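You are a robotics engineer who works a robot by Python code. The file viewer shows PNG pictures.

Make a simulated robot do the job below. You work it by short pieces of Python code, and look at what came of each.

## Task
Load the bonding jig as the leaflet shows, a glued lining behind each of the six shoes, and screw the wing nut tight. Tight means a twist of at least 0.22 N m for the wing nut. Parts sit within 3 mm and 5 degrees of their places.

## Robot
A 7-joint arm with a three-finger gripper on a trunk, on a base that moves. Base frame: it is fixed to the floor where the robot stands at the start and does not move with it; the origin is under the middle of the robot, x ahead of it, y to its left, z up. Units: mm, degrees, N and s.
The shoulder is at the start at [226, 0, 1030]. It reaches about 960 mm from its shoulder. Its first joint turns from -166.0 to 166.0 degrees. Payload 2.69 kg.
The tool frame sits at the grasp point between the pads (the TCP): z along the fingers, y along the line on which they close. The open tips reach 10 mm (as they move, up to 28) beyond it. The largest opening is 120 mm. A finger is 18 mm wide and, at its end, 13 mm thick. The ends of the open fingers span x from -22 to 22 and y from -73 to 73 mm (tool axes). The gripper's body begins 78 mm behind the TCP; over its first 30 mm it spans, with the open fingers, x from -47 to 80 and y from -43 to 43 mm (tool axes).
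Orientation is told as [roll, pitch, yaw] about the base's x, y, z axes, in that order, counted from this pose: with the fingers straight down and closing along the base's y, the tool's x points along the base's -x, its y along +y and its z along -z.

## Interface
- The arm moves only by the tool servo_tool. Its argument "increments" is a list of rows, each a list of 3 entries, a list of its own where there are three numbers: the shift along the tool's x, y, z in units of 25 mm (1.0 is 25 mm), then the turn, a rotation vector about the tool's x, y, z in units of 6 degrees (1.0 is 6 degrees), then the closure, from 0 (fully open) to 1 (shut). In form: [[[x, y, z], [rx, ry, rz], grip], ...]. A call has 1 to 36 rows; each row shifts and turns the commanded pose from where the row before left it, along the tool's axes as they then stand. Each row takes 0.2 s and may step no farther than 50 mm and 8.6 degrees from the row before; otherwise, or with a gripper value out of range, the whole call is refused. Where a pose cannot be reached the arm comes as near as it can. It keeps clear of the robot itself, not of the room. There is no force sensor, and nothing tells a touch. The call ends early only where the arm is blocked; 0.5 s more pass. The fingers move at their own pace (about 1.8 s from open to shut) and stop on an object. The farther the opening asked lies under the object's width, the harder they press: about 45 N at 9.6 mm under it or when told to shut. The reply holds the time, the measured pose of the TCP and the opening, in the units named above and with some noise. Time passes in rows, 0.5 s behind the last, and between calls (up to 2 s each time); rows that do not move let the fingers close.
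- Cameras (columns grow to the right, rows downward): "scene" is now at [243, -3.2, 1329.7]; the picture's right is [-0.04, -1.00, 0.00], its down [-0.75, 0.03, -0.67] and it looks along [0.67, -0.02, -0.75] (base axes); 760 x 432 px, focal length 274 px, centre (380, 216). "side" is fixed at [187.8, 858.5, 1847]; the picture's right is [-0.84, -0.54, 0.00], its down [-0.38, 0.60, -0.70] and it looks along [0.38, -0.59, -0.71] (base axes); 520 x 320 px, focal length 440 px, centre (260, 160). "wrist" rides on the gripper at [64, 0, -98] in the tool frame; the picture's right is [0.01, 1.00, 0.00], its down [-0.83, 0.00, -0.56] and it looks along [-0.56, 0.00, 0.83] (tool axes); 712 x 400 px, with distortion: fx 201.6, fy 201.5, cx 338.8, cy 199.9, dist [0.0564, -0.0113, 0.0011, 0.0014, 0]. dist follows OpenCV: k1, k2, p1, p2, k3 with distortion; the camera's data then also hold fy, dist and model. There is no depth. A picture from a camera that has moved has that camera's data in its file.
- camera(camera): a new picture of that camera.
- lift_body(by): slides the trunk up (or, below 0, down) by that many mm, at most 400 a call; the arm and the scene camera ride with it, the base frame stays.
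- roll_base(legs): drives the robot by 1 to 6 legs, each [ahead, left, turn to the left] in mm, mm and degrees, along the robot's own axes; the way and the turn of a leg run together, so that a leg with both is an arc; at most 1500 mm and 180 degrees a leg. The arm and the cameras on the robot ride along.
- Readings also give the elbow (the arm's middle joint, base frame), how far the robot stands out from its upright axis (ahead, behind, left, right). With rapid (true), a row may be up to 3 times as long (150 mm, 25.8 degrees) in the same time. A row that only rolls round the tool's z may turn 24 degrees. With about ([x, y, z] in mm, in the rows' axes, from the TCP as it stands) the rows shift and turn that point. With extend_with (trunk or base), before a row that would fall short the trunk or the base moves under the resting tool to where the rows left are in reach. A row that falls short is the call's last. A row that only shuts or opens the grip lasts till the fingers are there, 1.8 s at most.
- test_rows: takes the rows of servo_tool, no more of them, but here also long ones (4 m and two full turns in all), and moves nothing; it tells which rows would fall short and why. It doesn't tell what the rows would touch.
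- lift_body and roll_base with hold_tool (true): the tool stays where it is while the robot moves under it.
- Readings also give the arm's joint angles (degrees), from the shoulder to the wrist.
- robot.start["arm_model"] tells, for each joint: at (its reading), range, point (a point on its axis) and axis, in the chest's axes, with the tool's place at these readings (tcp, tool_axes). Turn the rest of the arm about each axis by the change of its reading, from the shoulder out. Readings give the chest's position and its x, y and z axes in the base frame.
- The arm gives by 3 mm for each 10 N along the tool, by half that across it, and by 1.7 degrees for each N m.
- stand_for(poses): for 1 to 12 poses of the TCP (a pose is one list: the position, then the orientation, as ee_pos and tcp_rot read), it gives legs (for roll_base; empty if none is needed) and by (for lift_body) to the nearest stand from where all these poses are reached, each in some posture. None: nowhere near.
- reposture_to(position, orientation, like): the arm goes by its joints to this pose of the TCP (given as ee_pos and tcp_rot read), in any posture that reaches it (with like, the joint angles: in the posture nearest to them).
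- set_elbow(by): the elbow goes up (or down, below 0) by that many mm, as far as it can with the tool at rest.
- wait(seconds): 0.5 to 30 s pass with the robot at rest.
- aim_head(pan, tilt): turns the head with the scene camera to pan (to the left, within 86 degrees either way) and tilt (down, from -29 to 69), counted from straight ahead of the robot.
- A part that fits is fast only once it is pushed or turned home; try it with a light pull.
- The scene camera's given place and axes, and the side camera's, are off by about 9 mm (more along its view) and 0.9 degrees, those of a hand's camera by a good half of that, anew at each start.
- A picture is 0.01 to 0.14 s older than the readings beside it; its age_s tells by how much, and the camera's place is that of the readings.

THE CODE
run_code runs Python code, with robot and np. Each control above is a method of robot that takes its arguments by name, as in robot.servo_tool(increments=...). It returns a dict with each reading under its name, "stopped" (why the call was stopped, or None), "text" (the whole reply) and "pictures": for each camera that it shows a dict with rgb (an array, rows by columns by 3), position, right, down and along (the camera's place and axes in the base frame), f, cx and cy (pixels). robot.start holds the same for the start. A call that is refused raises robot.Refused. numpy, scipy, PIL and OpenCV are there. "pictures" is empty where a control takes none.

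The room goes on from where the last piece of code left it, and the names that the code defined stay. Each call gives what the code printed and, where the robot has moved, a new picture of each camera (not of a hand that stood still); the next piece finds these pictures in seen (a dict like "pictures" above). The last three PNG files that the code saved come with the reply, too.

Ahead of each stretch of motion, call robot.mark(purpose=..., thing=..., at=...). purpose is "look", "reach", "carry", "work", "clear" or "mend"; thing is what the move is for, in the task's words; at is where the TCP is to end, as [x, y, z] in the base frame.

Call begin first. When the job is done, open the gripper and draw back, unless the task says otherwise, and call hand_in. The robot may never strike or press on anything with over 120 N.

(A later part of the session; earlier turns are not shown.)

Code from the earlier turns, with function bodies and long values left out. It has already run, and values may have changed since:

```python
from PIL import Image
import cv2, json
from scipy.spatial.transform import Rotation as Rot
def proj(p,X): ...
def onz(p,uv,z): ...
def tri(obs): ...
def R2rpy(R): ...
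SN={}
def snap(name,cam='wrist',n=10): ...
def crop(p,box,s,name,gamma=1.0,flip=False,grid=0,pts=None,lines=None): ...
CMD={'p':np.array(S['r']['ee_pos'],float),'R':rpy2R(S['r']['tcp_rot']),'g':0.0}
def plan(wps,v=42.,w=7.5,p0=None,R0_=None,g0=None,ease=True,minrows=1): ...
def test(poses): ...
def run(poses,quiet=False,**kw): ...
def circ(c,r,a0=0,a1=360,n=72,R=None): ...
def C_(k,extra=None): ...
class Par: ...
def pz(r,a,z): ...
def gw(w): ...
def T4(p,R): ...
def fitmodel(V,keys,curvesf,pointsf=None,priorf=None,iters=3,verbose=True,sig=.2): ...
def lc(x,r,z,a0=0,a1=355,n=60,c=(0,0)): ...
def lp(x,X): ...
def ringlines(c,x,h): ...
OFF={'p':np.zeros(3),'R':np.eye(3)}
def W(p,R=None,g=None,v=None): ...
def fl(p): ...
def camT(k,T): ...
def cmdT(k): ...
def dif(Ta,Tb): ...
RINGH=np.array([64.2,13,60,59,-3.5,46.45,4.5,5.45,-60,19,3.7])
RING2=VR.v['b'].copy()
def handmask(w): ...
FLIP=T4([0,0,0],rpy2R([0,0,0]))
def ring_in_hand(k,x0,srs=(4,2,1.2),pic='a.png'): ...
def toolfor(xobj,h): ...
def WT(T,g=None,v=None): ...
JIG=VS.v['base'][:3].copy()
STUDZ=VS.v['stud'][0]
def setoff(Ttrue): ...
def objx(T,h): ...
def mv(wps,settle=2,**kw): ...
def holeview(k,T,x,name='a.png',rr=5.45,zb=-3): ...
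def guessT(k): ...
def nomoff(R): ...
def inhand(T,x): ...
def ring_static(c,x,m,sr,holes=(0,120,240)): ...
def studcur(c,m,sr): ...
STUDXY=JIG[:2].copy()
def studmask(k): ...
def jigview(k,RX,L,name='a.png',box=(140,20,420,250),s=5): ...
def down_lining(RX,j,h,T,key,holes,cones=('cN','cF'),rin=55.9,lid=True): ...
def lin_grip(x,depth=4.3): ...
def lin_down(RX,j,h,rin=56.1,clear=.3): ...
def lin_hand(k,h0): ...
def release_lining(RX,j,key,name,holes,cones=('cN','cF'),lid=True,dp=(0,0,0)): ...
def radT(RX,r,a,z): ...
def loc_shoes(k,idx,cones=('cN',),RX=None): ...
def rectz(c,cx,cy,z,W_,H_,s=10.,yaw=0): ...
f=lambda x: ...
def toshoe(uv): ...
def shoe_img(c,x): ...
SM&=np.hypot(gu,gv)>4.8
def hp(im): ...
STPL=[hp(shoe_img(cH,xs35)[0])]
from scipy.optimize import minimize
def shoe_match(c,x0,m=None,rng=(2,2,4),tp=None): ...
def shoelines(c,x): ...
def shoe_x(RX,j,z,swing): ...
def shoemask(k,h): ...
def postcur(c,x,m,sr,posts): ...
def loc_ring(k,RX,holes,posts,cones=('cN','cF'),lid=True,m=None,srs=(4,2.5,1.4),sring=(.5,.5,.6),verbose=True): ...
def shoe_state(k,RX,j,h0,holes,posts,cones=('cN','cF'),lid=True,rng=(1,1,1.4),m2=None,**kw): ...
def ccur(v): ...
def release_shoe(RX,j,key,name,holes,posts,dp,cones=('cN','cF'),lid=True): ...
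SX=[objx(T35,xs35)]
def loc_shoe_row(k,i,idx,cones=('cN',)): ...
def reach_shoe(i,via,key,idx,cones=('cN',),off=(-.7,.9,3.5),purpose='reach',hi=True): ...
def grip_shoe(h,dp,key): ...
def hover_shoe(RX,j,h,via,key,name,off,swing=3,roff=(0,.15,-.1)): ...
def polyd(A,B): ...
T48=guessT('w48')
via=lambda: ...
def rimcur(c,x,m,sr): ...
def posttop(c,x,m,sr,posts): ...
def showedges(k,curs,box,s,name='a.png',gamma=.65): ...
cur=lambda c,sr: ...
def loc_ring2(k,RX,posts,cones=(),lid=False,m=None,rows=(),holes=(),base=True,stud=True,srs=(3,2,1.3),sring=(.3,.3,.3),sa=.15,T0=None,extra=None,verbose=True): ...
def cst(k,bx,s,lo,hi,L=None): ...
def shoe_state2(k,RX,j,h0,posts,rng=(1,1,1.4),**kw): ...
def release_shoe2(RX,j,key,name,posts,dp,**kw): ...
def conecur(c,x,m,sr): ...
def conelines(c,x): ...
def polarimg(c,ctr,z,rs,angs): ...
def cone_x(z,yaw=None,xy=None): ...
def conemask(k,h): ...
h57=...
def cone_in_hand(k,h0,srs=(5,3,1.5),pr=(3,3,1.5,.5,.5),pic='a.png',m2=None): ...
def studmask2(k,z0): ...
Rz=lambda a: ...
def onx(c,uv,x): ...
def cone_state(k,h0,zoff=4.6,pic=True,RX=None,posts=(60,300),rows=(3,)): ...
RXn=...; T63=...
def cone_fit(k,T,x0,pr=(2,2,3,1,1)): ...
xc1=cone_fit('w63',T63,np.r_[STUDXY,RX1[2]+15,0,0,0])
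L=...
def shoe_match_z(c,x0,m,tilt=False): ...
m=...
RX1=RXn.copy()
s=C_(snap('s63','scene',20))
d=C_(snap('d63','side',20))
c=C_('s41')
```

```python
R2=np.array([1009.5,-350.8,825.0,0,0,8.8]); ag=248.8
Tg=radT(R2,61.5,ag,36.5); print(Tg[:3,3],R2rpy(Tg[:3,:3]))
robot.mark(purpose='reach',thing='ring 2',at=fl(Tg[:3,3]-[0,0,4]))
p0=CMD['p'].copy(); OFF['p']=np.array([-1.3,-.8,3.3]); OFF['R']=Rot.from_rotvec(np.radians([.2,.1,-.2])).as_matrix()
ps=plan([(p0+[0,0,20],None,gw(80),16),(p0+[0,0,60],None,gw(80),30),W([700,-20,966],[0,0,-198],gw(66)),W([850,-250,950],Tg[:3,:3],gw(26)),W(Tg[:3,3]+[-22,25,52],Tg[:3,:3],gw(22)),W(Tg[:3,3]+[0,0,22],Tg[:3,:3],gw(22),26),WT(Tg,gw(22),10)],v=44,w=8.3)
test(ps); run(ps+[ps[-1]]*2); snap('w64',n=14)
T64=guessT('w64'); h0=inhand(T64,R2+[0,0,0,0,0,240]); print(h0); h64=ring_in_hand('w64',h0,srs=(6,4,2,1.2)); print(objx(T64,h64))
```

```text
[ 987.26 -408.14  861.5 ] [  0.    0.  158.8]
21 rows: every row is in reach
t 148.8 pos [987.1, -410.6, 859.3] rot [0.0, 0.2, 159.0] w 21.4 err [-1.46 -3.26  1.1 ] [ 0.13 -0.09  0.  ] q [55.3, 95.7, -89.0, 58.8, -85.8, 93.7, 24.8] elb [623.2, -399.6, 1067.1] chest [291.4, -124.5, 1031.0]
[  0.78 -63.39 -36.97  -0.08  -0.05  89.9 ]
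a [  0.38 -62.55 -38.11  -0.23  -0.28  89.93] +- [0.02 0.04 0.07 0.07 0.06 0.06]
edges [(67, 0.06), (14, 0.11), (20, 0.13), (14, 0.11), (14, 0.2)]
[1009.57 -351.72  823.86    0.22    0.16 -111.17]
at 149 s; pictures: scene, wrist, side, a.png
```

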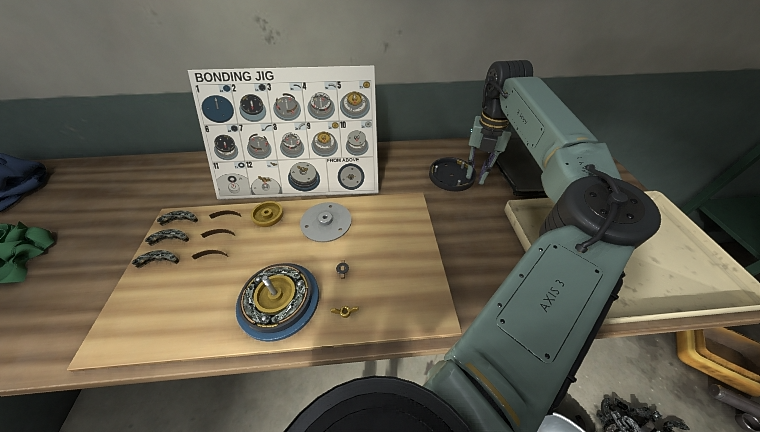

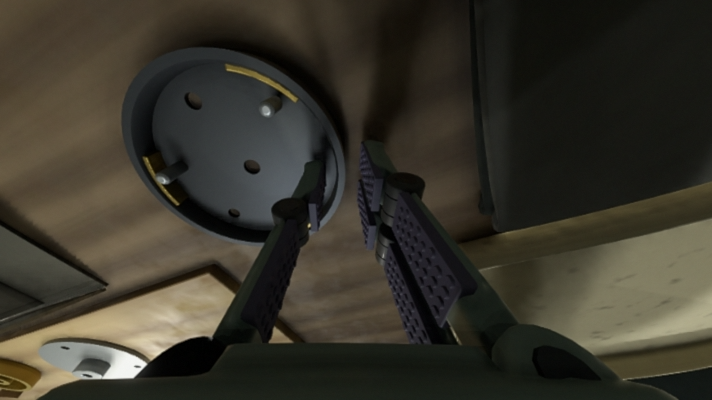

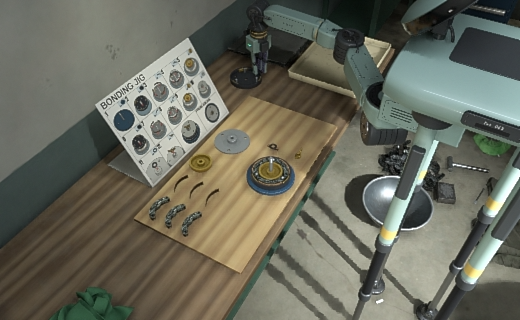

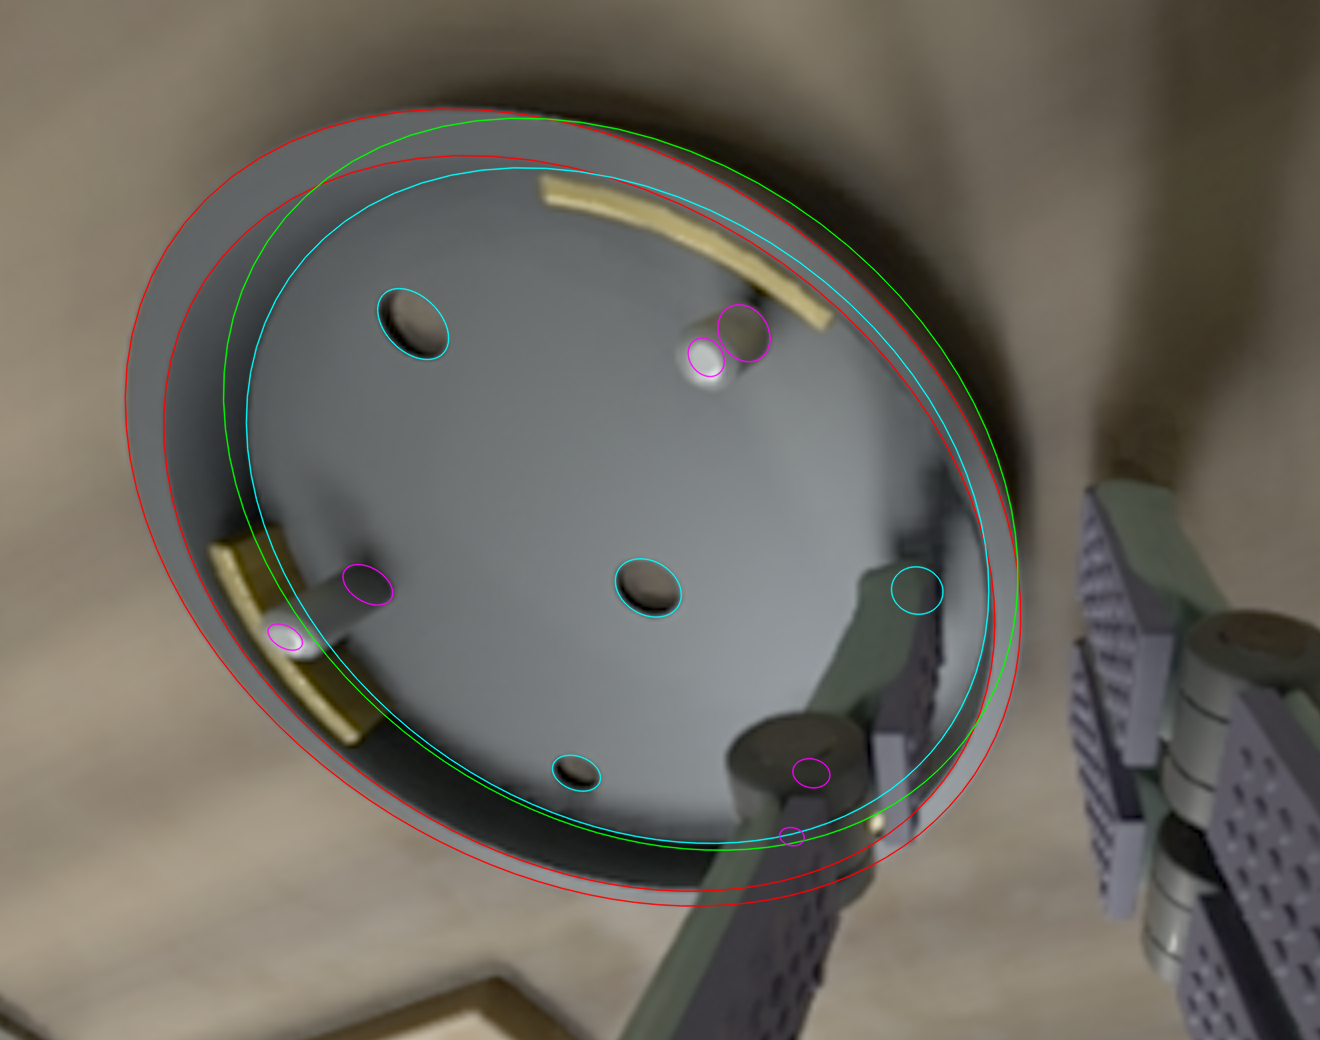

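```python
setoff(T64); d=np.array([0,-61.3,-32.4])-h64[:3]; dp=-T64[:3,:3]@FLIP[:3,:3].T@d; print(dp)
p,R=CMD['p'].copy(),CMD['R'].copy()
r=run([(p+dp*[1,1,.5],R,gw(17)),(p+dp,R,gw(11)),(p+dp,R,1.),(p+dp,R,1.)])
snap('w65',n=10); h65=ring_in_hand('w65',np.array([0,-61.3,-32.4,0,0,90]),srs=(4,2,1.2))
```

```text
[ 0.1   1.3  -5.72]
t 150.3 pos [987.0, -408.7, 852.8] rot [0.0, 0.2, 158.8] w 5.9 err [-1.66 -2.66  0.32] [ 0.13 -0.09 -0.2 ] q [55.3, 95.3, -89.2, 59.2, -86.1, 93.2, 25.3] elb [625.2, -395.1, 1065.4] chest [291.4, -124.5, 1031.0]
a [  0.96 -60.95 -32.13  -0.23  -0.27  90.8 ] +- [0.02 0.05 0.08 0.07 0.06 0.07]
edges [(62, 0.08), (14, 0.17), (20, 0.1), (14, 0.1), (14, 0.26)]
at 150 s; pictures: scene, wrist, side, a.png
```

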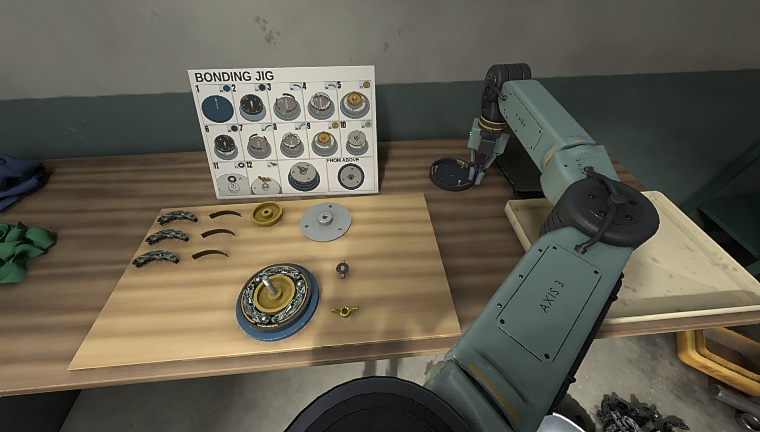

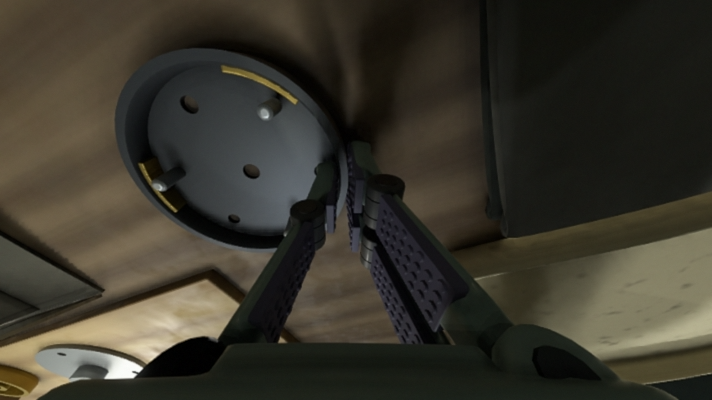

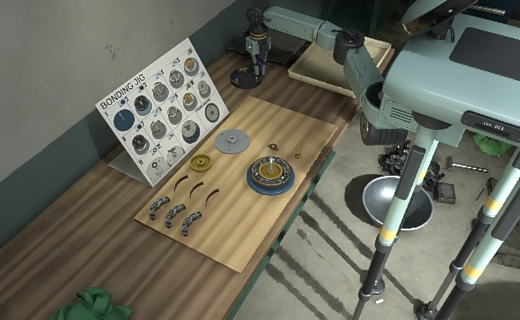

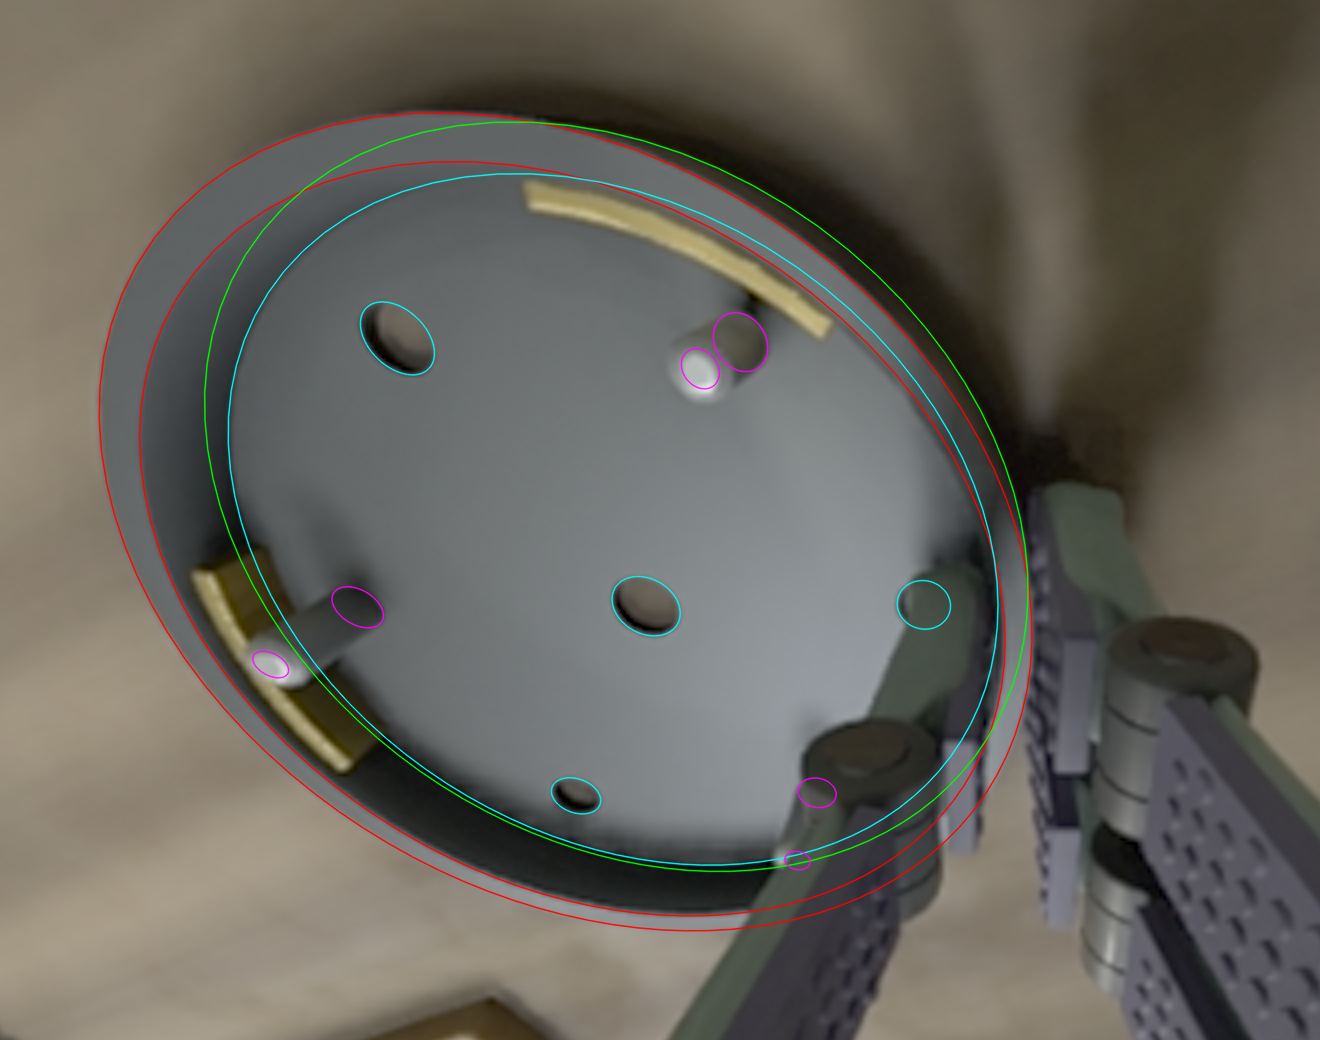

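```python
hp_=np.array([.96,-60.3,-36.5,4.3,0,90.8]); yaw2=RX1[5]+300-360
def ring2_x(zb,xy=None): return np.r_[STUDXY if xy is None else xy,zb+3.5,0,0,yaw2]
Th=toolfor(ring2_x(STUDZ+13),hp_); print(Th[:3,3],R2rpy(Th[:3,:3]))
robot.mark(purpose='carry',thing='ring 2',at=fl(Th[:3,3]-[0,0,68]))
p0=CMD['p'].copy(); OFF['p']=np.array([-1.0,-1.0,3.5]); OFF['R']=Rot.from_rotvec(np.radians([.2,.1,-.2])).as_matrix()
ps=plan([(p0+[0,0,25],None,1.0,13),W([965,-385,925],[0,0,-199]),W([840,-255,972],[0,0,-183]),W(Th[:3,3]+[50,-70,10],Th[:3,:3]),WT(Th,None,24)],v=34,w=7)
test(ps); run(ps+[ps[-1]]*2); snap('w66',n=14)
h66=ring_in_hand('w66',hp_,srs=(5,3,2,1.2)); T66=guessT('w66'); print(objx(T66,h66))
```

```text
[672.72  -0.82 969.57] [  -4.3     0.   -158.98]
22 rows: every row is in reach
t 155.3 pos [672.7, -2.1, 967.4] rot [-4.0, 0.0, -159.0] w 6.7 err [-1.02 -2.28  1.33] [-0.08 -0.01 -0.22] q [53.4, 110.0, -65.7, 133.1, -57.3, 89.1, 63.9] elb [618.4, -371.5, 1169.0] chest [291.9, -125.7, 1030.2]
a [  1.11 -61.16 -38.53   2.2    1.18  91.16] +- [0.02 0.1  0.15 0.13 0.1  0.1 ]
edges [(53, 0.14), (14, 0.07), (12, 0.69), (12, 0.44), (5, 0.52)]
[649.52  57.43 936.08   2.13  -0.32 -67.92]
at 155 s; pictures: scene, wrist, side, a.png
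```

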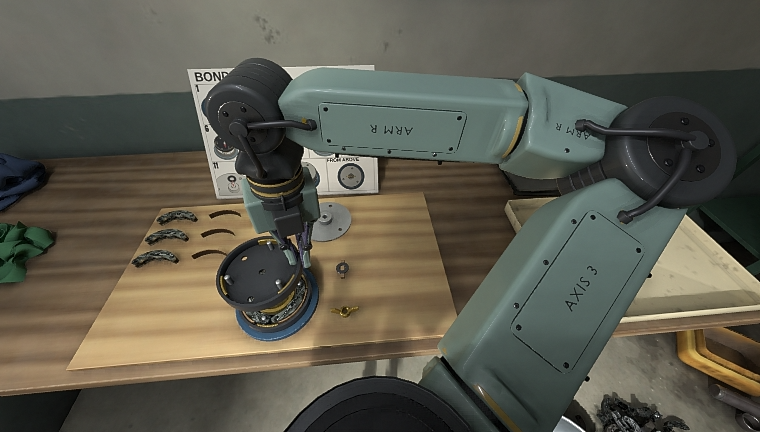

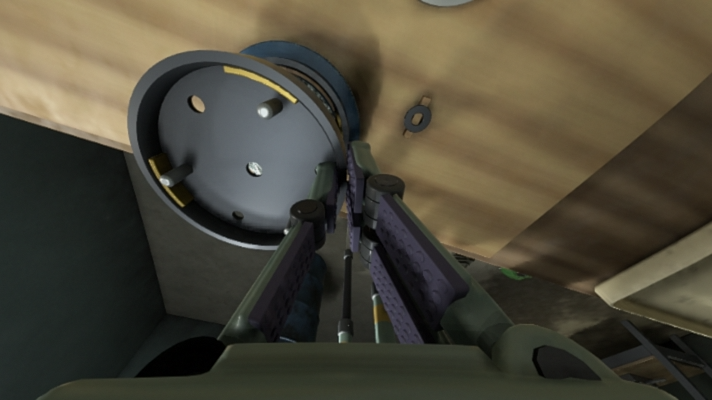

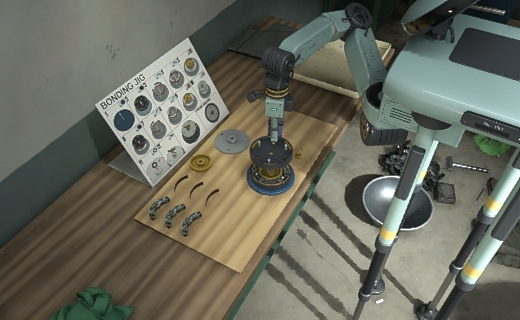

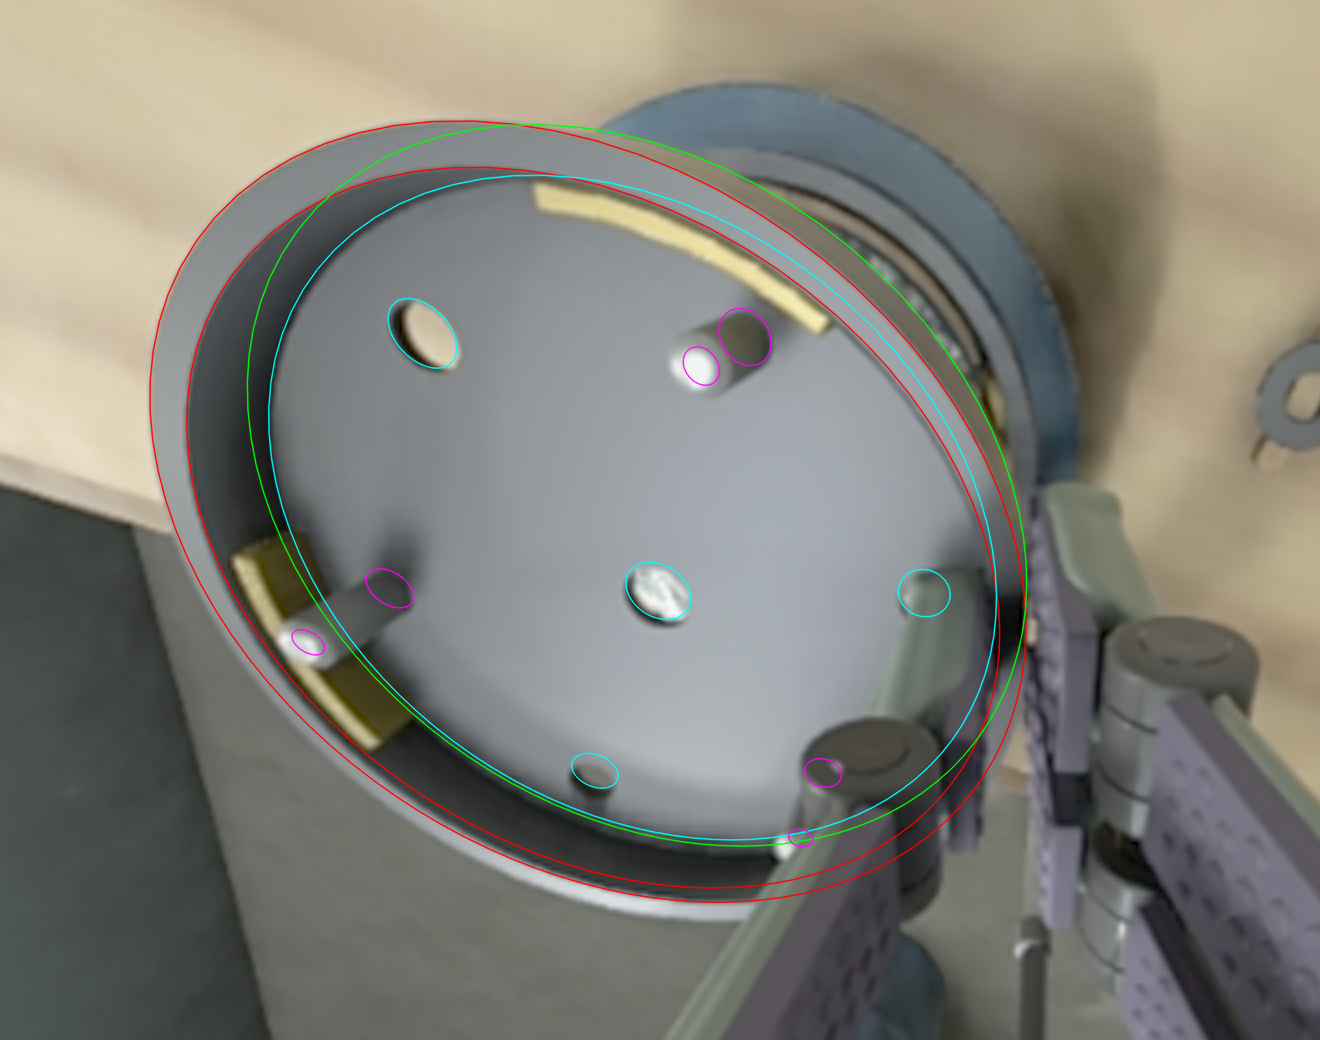

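```python
def ringcur3(c,a,m,sr):
    h=RINGH; kw=dict(mask=m,srch=sr,minmag=1.5); k2=dict(mask=m,srch=min(sr,1.6),minmag=1.5)
    o=[(c,lc(a,h[0],h[1],95,200,36),kw),(c,lc(a,h[0],h[1],200,275,24),k2),(c,lc(a,h[2],h[1],95,200,30),k2),(c,lc(a,h[2],h[1],200,275,24),k2),(c,lc(a,h[7],0,n=20),k2)]
    return o+[(c,lc(a,h[6],0,n=14,c=pz(h[5],an,0)[:2]),k2) for an in (120,240)]+posttop(c,a,m,sr,(60,180))
def ring_in_hand3(k,x0,srs=(2.5,1.6,1.1),m2=None,pic='a.png'):
    c=camT(k,FLIP); m=handmask(SN[k]['width']); Vv=Par(a=np.array(x0,float))
    if m2 is not None: m=m|m2
    for sr in srs: fitmodel(Vv,['a'],lambda v:ringcur3(c,v['a'],m,sr),iters=2,verbose=sr==srs[-1])
    if pic: crop(SN[k],(90,20,420,280),4,pic,gamma=.65,lines=ringlines(c,Vv.v['a'],RINGH))
    return Vv.v['a']
for x0 in ([1,-60.7,-35.5,3.5,0,91],[1,-60.7,-36.5,4.5,-.5,91],[1,-60.7,-36,4.,-1,91]): h66=ring_in_hand3('w66',x0)
print(objx(T66,h66))
```

```text
a [  1.4  -60.63 -36.15   3.15  -0.51  91.33] +- [0.02 0.08 0.11 0.08 0.07 0.07]
edges [(36, 0.11), (19, 0.21), (30, 0.1), (20, 0.19), (16, 0.07), (13, 0.13), (14, 0.14), (7, 0.53), (5, 0.89)]
a [  1.4  -60.63 -36.15   3.15  -0.51  91.33] +- [0.02 0.08 0.11 0.08 0.07 0.07]
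edges [(36, 0.11), (19, 0.21), (30, 0.11), (20, 0.19), (16, 0.07), (13, 0.13), (14, 0.14), (7, 0.53), (5, 0.89)]
a [  1.4  -60.63 -36.15   3.15  -0.51  91.33] +- [0.02 0.08 0.11 0.08 0.07 0.07]
edges [(36, 0.11), (19, 0.21), (30, 0.11), (20, 0.19), (16, 0.07), (13, 0.13), (14, 0.14), (7, 0.53), (5, 0.89)]
[649.51  56.68 938.42   0.65   0.92 -67.68]
at 155 s; pictures: a.png
```

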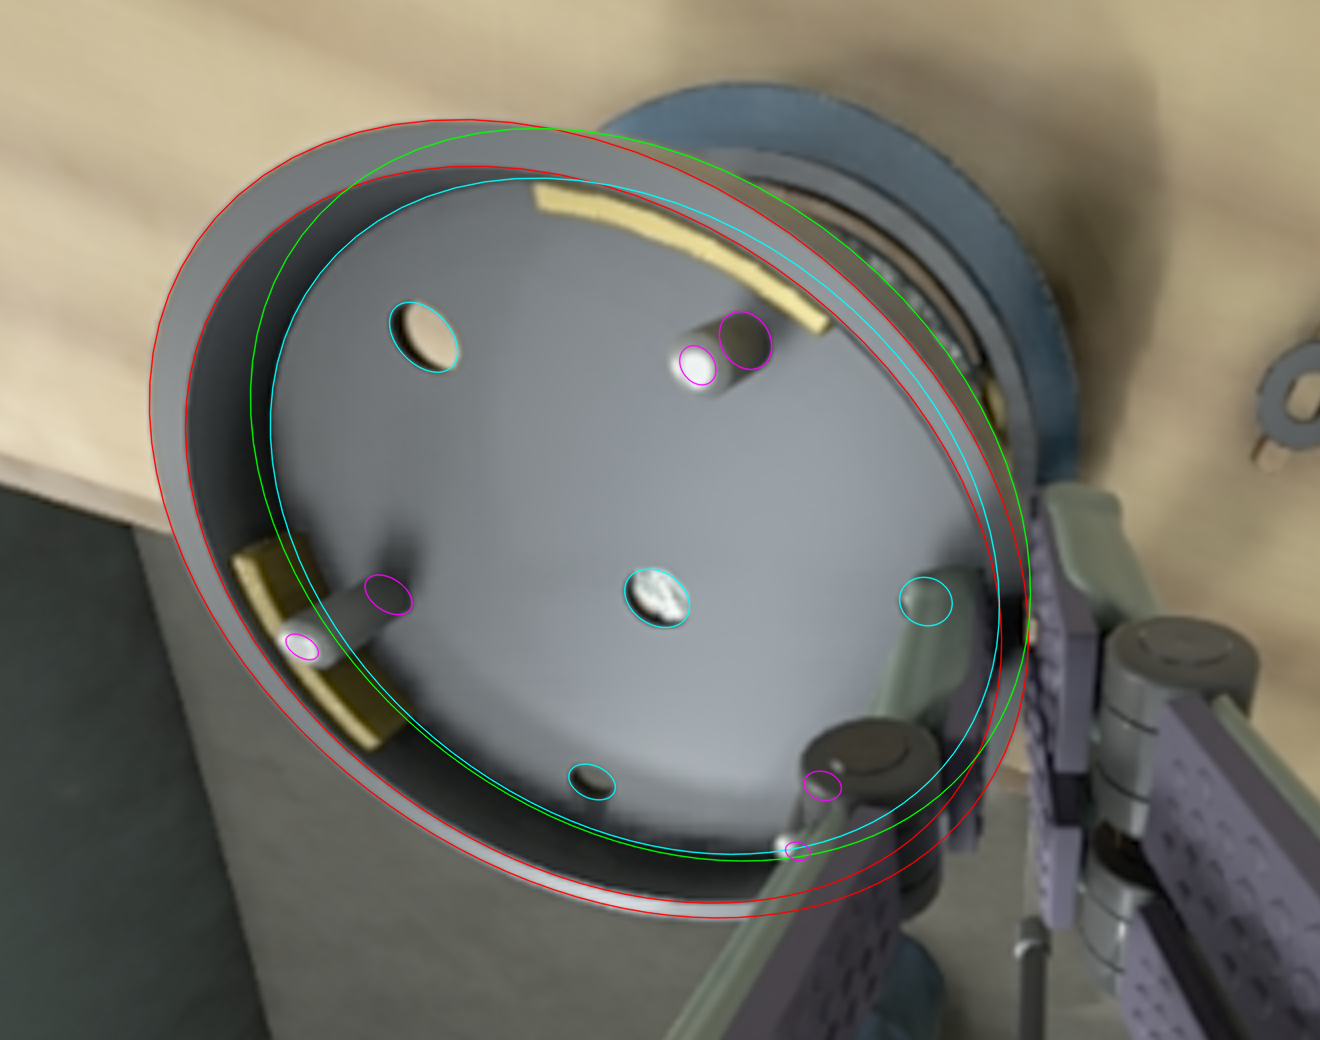

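```python
def ringmask(k,h): 
    m=np.zeros((400,712),np.uint8); c=camT(k,FLIP)
    cv2.fillConvexPoly(m,cv2.convexHull(np.round(proj(c,np.vstack([lc(h,65,13),lc(h,65,-3.5)]))).astype(np.int32)),1); return cv2.dilate(m,np.ones((3,3),np.uint8))>0
T66,RXn=loc_ring2('w66',RX1,(),m=ringmask('w66',h66),stud=False,sring=(.05,.05,.05)); print(dif(T66,cmdT('w66')),objx(T66,h66))
setoff(T66)
mv([WT(toolfor(ring2_x(STUDZ+1.6),h66),None,4)])
snap('w67',n=14); h67=ring_in_hand3('w67',h66,pic=None)
T67,RXn=loc_ring2('w67',RX1,(),m=ringmask('w67',h67),stud=False,sring=(.05,.05,.05)); x=objx(T67,h67); print(dif(T67,cmdT('w67')),x)
holeview('w67',T67,x)
```

```text
d [ 0.1  -0.21 -0.05  0.13  0.02  0.  ] +- [0.33 0.36 0.53 0.17 0.14 0.15]
r [-0.33  0.03 -0.  ] +- [0.1  0.06 0.05]
edges [(0, None), (22, 0.19), (23, 0.17), (24, 0.3)]
[-0.19 -2.06  4.05  0.08  0.14 -0.24] [649.59  56.54 938.51   0.78   0.93 -67.68]
t 156.8 pos [670.4, 0.3, 956.2] rot [-3.1, 0.5, -159.5] w 6.7 err [-1.97 -1.1   1.17] [ 0.03  0.14 -0.21] q [53.0, 110.4, -67.0, 134.5, -58.8, 87.9, 65.5] elb [615.8, -366.3, 1168.6] chest [291.9, -125.7, 1030.2]
a [  1.41 -60.53 -36.05   3.26  -0.41  91.26] +- [0.02 0.08 0.1  0.08 0.07 0.07]
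edges [(36, 0.08), (19, 0.25), (30, 0.14), (20, 0.21), (18, 0.1), (13, 0.12), (14, 0.13), (7, 0.61), (5, 1.01)]
d [-0.24 -0.61 -0.07  0.6   0.02  0.02] +- [0.31 0.55 0.63 0.29 0.14 0.15]
r [-0.5   0.05  0.  ] +- [0.1  0.08 0.05]
edges [(0, None), (18, 0.23), (22, 0.22), (23, 0.19)]
[-0.81 -2.31  4.24  0.6   0.28 -0.25] [648.6   57.48 927.17   0.45   0.01 -68.26]
at 157 s; pictures: scene, wrist, side, a.png
```

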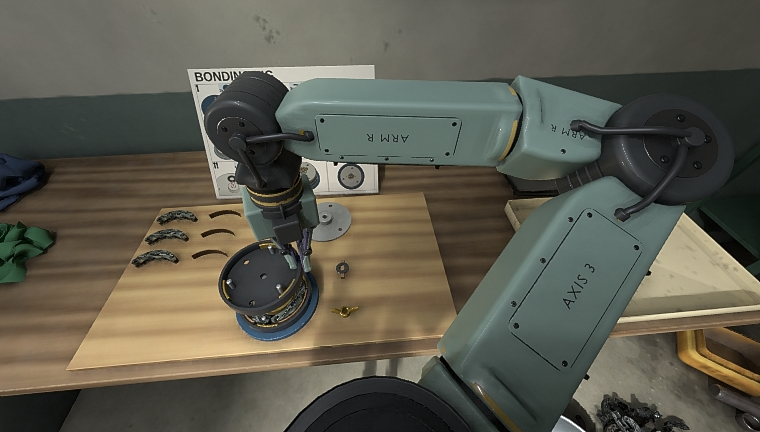

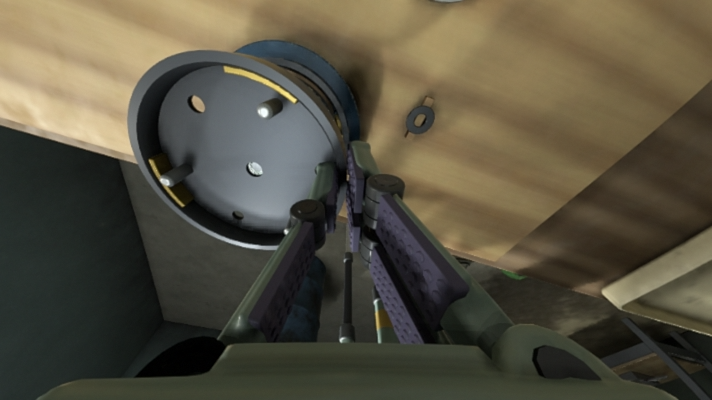

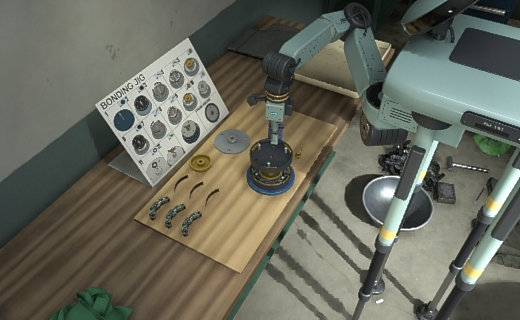

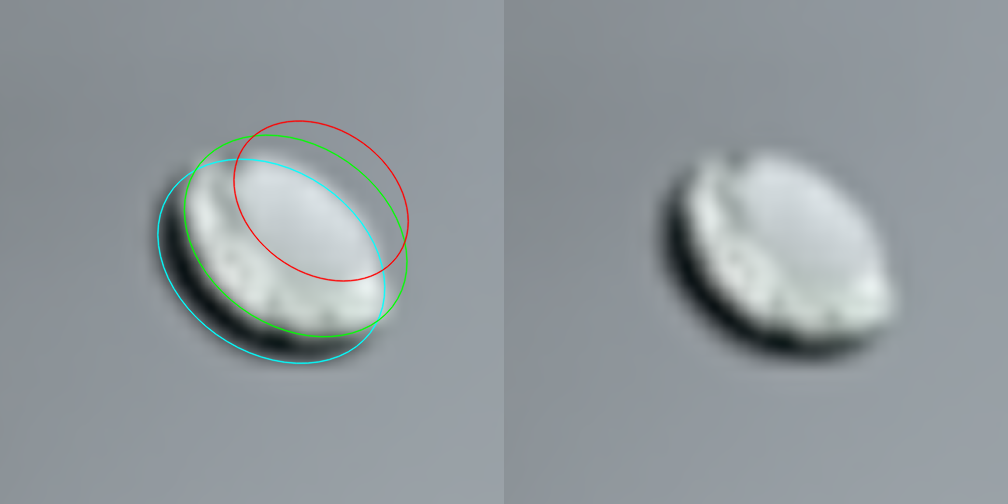

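```python
c=camT('w67',T67); u=proj(c,x[:3])[0].astype(int); bx=(u[0]-12,u[1]-12,u[0]+14,u[1]+12)
L=[(proj(c,circ([*JIG[:2],STUDZ],4.35)),(255,0,0))]
p=dict(SN['w67']); f=p['f32']; p['f32']=np.clip((f-140)/(235-140),0,1)*255
a=crop(p,bx,20,'t.png',lines=L); b=crop(p,bx,20,'t.png')
q=dict(p); q['f32']=np.repeat(np.clip(128+12*(f[...,2]-f[...,1]),0,255)[...,None],3,-1); d_=crop(q,bx,20,'t.png',lines=L)
Image.fromarray(np.hstack([a,b,d_])).save('t.png')
```

```text
at 157 s; pictures: t.png
```

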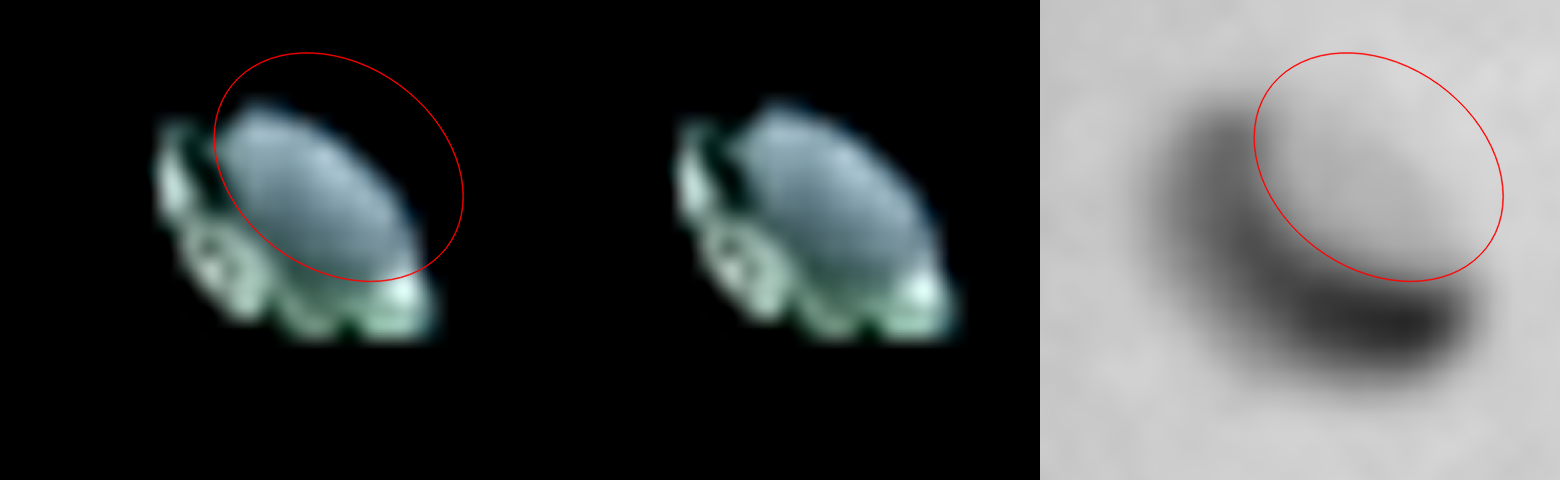

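```python
setoff(T67); OFF['R']=Rot.from_rotvec(np.radians([.35,.2,-.25])).as_matrix()
# keep the ring's centre consistent with the measured one
Tc=T4(CMD['p']+OFF['p'],OFF['R']@CMD['R']); OFF['p']+=x[:3]-objx(Tc,h67)[:3]
mv([WT(toolfor(ring2_x(STUDZ+1.),h67),None,2),WT(toolfor(ring2_x(STUDZ-7),h67),None,3)])
snap('w68',n=14); h68=ring_in_hand3('w68',h67,pic=None,m2=studmask2('w68',915))
T68,RXn=loc_ring2('w68',RX1,(),m=ringmask('w68',h68),stud=False,sring=(.05,.05,.05),extra=lambda c,m,sr:studcur(c,None,min(sr,1.5))); x=objx(T68,h68); print(dif(T68,cmdT('w68')),x)
holeview('w68',T68,x)
```

```text
t 158.5 pos [672.1, -1.4, 950.1] rot [-3.6, 0.5, -159.7] w 5.9 err [-1.07 -3.    4.38] [ 0.7   0.23 -0.49] q [53.0, 109.8, -68.1, 134.8, -59.8, 87.2, 65.4] elb [619.6, -371.8, 1164.0] chest [291.8, -126.0, 1030.2]
a [  1.08 -60.8  -34.24   3.76  -1.77  90.93] +- [0.06 0.19 0.22 0.13 0.13 0.15]
edges [(20, 0.44), (12, 0.52), (19, 0.87), (9, 0.6), (0, None), (2, 0.79), (8, 0.5), (7, 0.12), (4, 0.41)]
d [ 0.07 -1.7  -2.29  1.92 -0.06  0.  ] +- [0.3  0.22 0.21 0.14 0.15 0.15]
r [-0.27 -0.02  0.  ] +- [0.08 0.05 0.05]
edges [(0, None), (14, 0.18), (20, 0.15), (20, 0.42), (10, 0.11)]
[-0.15 -4.27  3.88  2.49  0.26 -0.43] [650.39  56.86 921.1    1.2    1.16 -68.64]
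at 159 s; pictures: scene, wrist, side, a.png
```

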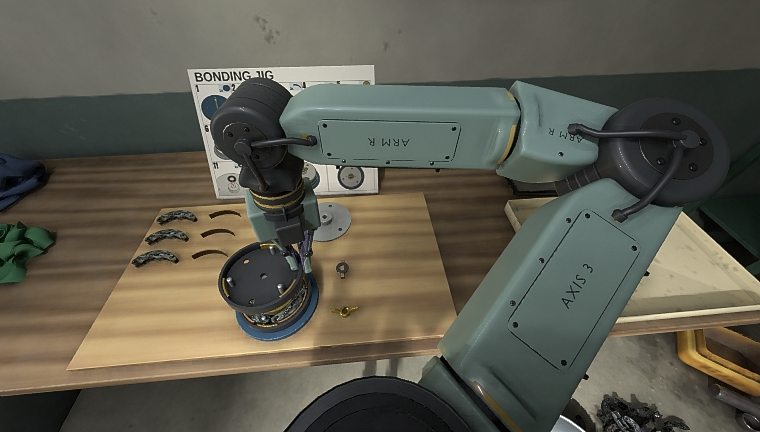

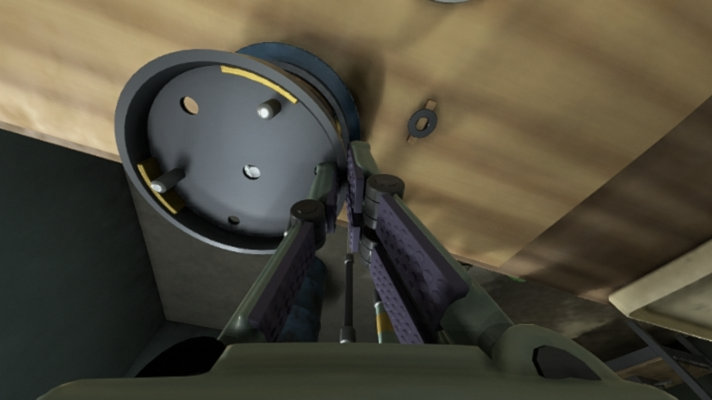

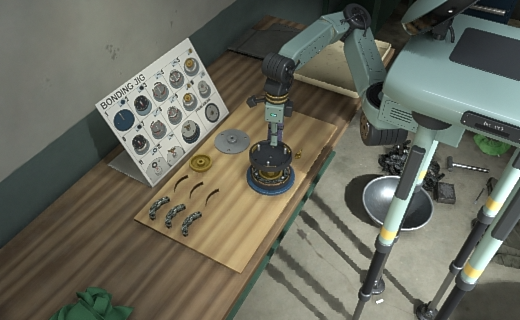

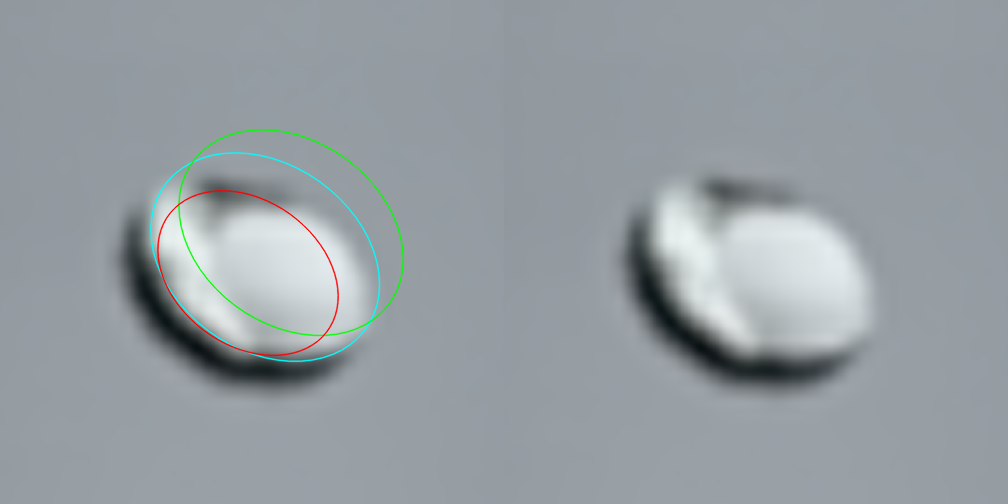

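```python
h68=ring_in_hand3('w68',[1.2,-61,-31.8,-.5,-.3,91],pic='b.png',srs=(3,2,1.2))
c=camT('w68',FLIP); u=proj(c,h68[:3])[0].astype(int); bx=(u[0]-12,u[1]-12,u[0]+14,u[1]+12)
L=[(proj(c,lc(h68,5.45,0,0,360)),(0,255,255)),(proj(c,lc(h68,5.45,-3.5,0,360)),(0,255,0)),(proj(c,lc(h68,4.35,-3.5,0,360)),(255,0,0))]
p=dict(SN['w68']); f=p['f32']
a=crop(p,bx,20,'t.png',lines=L,grid=2); p['f32']=np.clip((f-100)/(235-100),0,1)*255; b=crop(p,bx,20,'t.png')
q=dict(p); q['f32']=np.repeat(np.clip(128+12*(f[...,2]-f[...,1]),0,255)[...,None],3,-1); d_=crop(q,bx,20,'t.png',lines=L)
Image.fromarray(np.hstack([a,b,d_])).save('t.png')
```

```text
a [  1.38 -60.94 -31.64  -0.75  -0.89  91.06] +- [0.02 0.07 0.09 0.08 0.07 0.07]
edges [(36, 0.11), (19, 0.22), (30, 0.13), (20, 0.2), (18, 0.12), (13, 0.1), (14, 0.18), (6, 0.62), (7, 0.78)]
at 159 s; pictures: b.png, t.png
```

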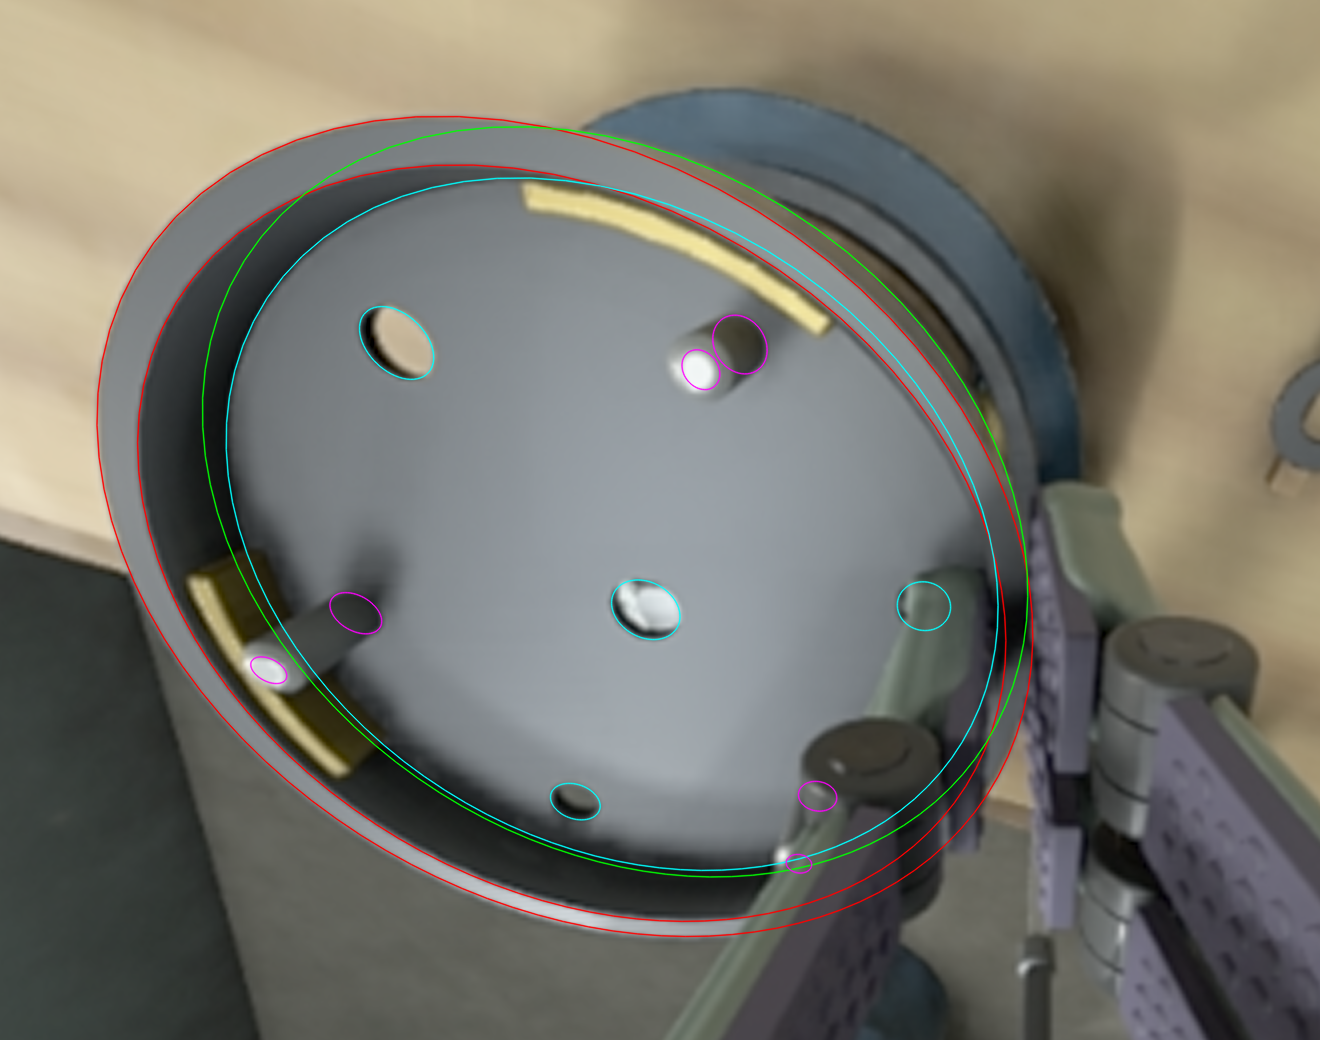

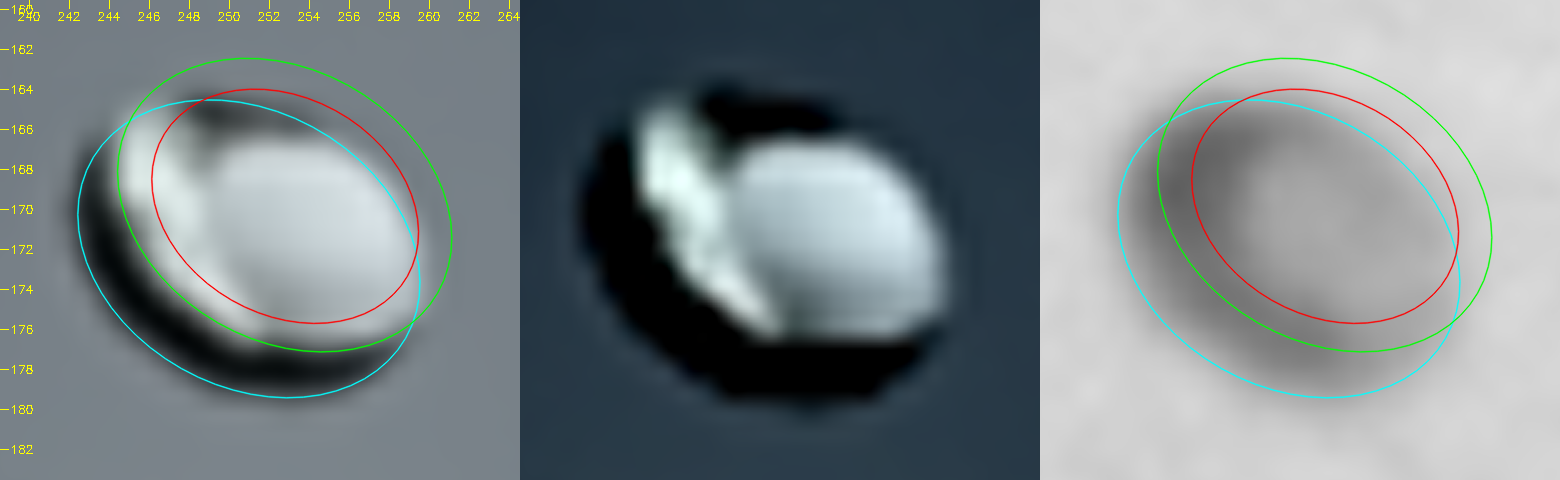

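```python
def hole_offset(k,h,duv,zb=-3.5):
    c=camT(k,FLIP); P=lp(h,[0,0,zb]); u=proj(c,P)[0]; Q=onz(c,[u+duv],P[2])[0]; T=guessT(k); return T[:3,:3]@FLIP[:3,:3].T@(Q-P)
dw=hole_offset('w68',h68,np.array([2.6,2.5])); print(dw)
p,R=CMD['p'].copy(),CMD['R'].copy(); print(p-SN['w67']['cmd'][0])
robot.mark(purpose='mend',thing='ring 2',at=fl(p+[0,0,3]))
q=p+np.r_[dw[:2]*.85,0]
run([(p+[0,0,2.5],R,1.),((p+q)/2+[0,0,4],R,1.),(q+[0,0,4],R,1.),(q+[0,0,4],R,1.),(q+[0,0,4],R,1.)])
snap('w69',n=14); h69=ring_in_hand3('w69',h67,pic='b.png',srs=(3,2,1.2))
def holezoom(k,h,zs=-3.5,rr=5.45):
    c=camT(k,FLIP); u=proj(c,h[:3])[0].astype(int); bx=(u[0]-12,u[1]-12,u[0]+14,u[1]+12)
    L=[(proj(c,lc(h,rr,0,0,360)),(0,255,255)),(proj(c,lc(h,rr,-3.5,0,360)),(0,255,0)),(proj(c,lc(h,4.35,zs,0,360)),(255,0,0))]
    p=dict(SN[k]); f=p['f32']
    a=crop(p,bx,20,'t.png',lines=L,grid=2); p['f32']=np.clip((f-100)/(235-100),0,1)*255; b=crop(p,bx,20,'t.png')
    q=dict(p); q['f32']=np.repeat(np.clip(128+12*(f[...,2]-f[...,1]),0,255)[...,None],3,-1); d_=crop(q,bx,20,'t.png',lines=L)
    Image.fromarray(np.hstack([a,b,d_])).save('t.png')
holezoom('w69',h69)
```

```text
[-1.29 -1.89 -0.09]
[ 0.81  0.19 -9.31]
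t 159.6 pos [671.6, -1.7, 952.7] rot [-3.1, 0.6, -159.5] w 5.9 err [-0.47 -1.69  2.98] [ 0.26 -0.03 -0.3 ] q [53.2, 110.1, -67.8, 135.0, -59.5, 87.5, 65.4] elb [620.5, -371.7, 1166.5] chest [291.9, -125.6, 1030.2]
a [  1.49 -60.56 -35.61   2.87  -1.12  91.15] +- [0.02 0.08 0.11 0.1  0.07 0.07]
edges [(35, 0.11), (20, 0.22), (30, 0.07), (20, 0.16), (12, 0.91), (13, 0.11), (14, 0.16), (6, 0.41), (5, 0.91)]
at 160 s; pictures: scene, wrist, side, b.png, t.png
```

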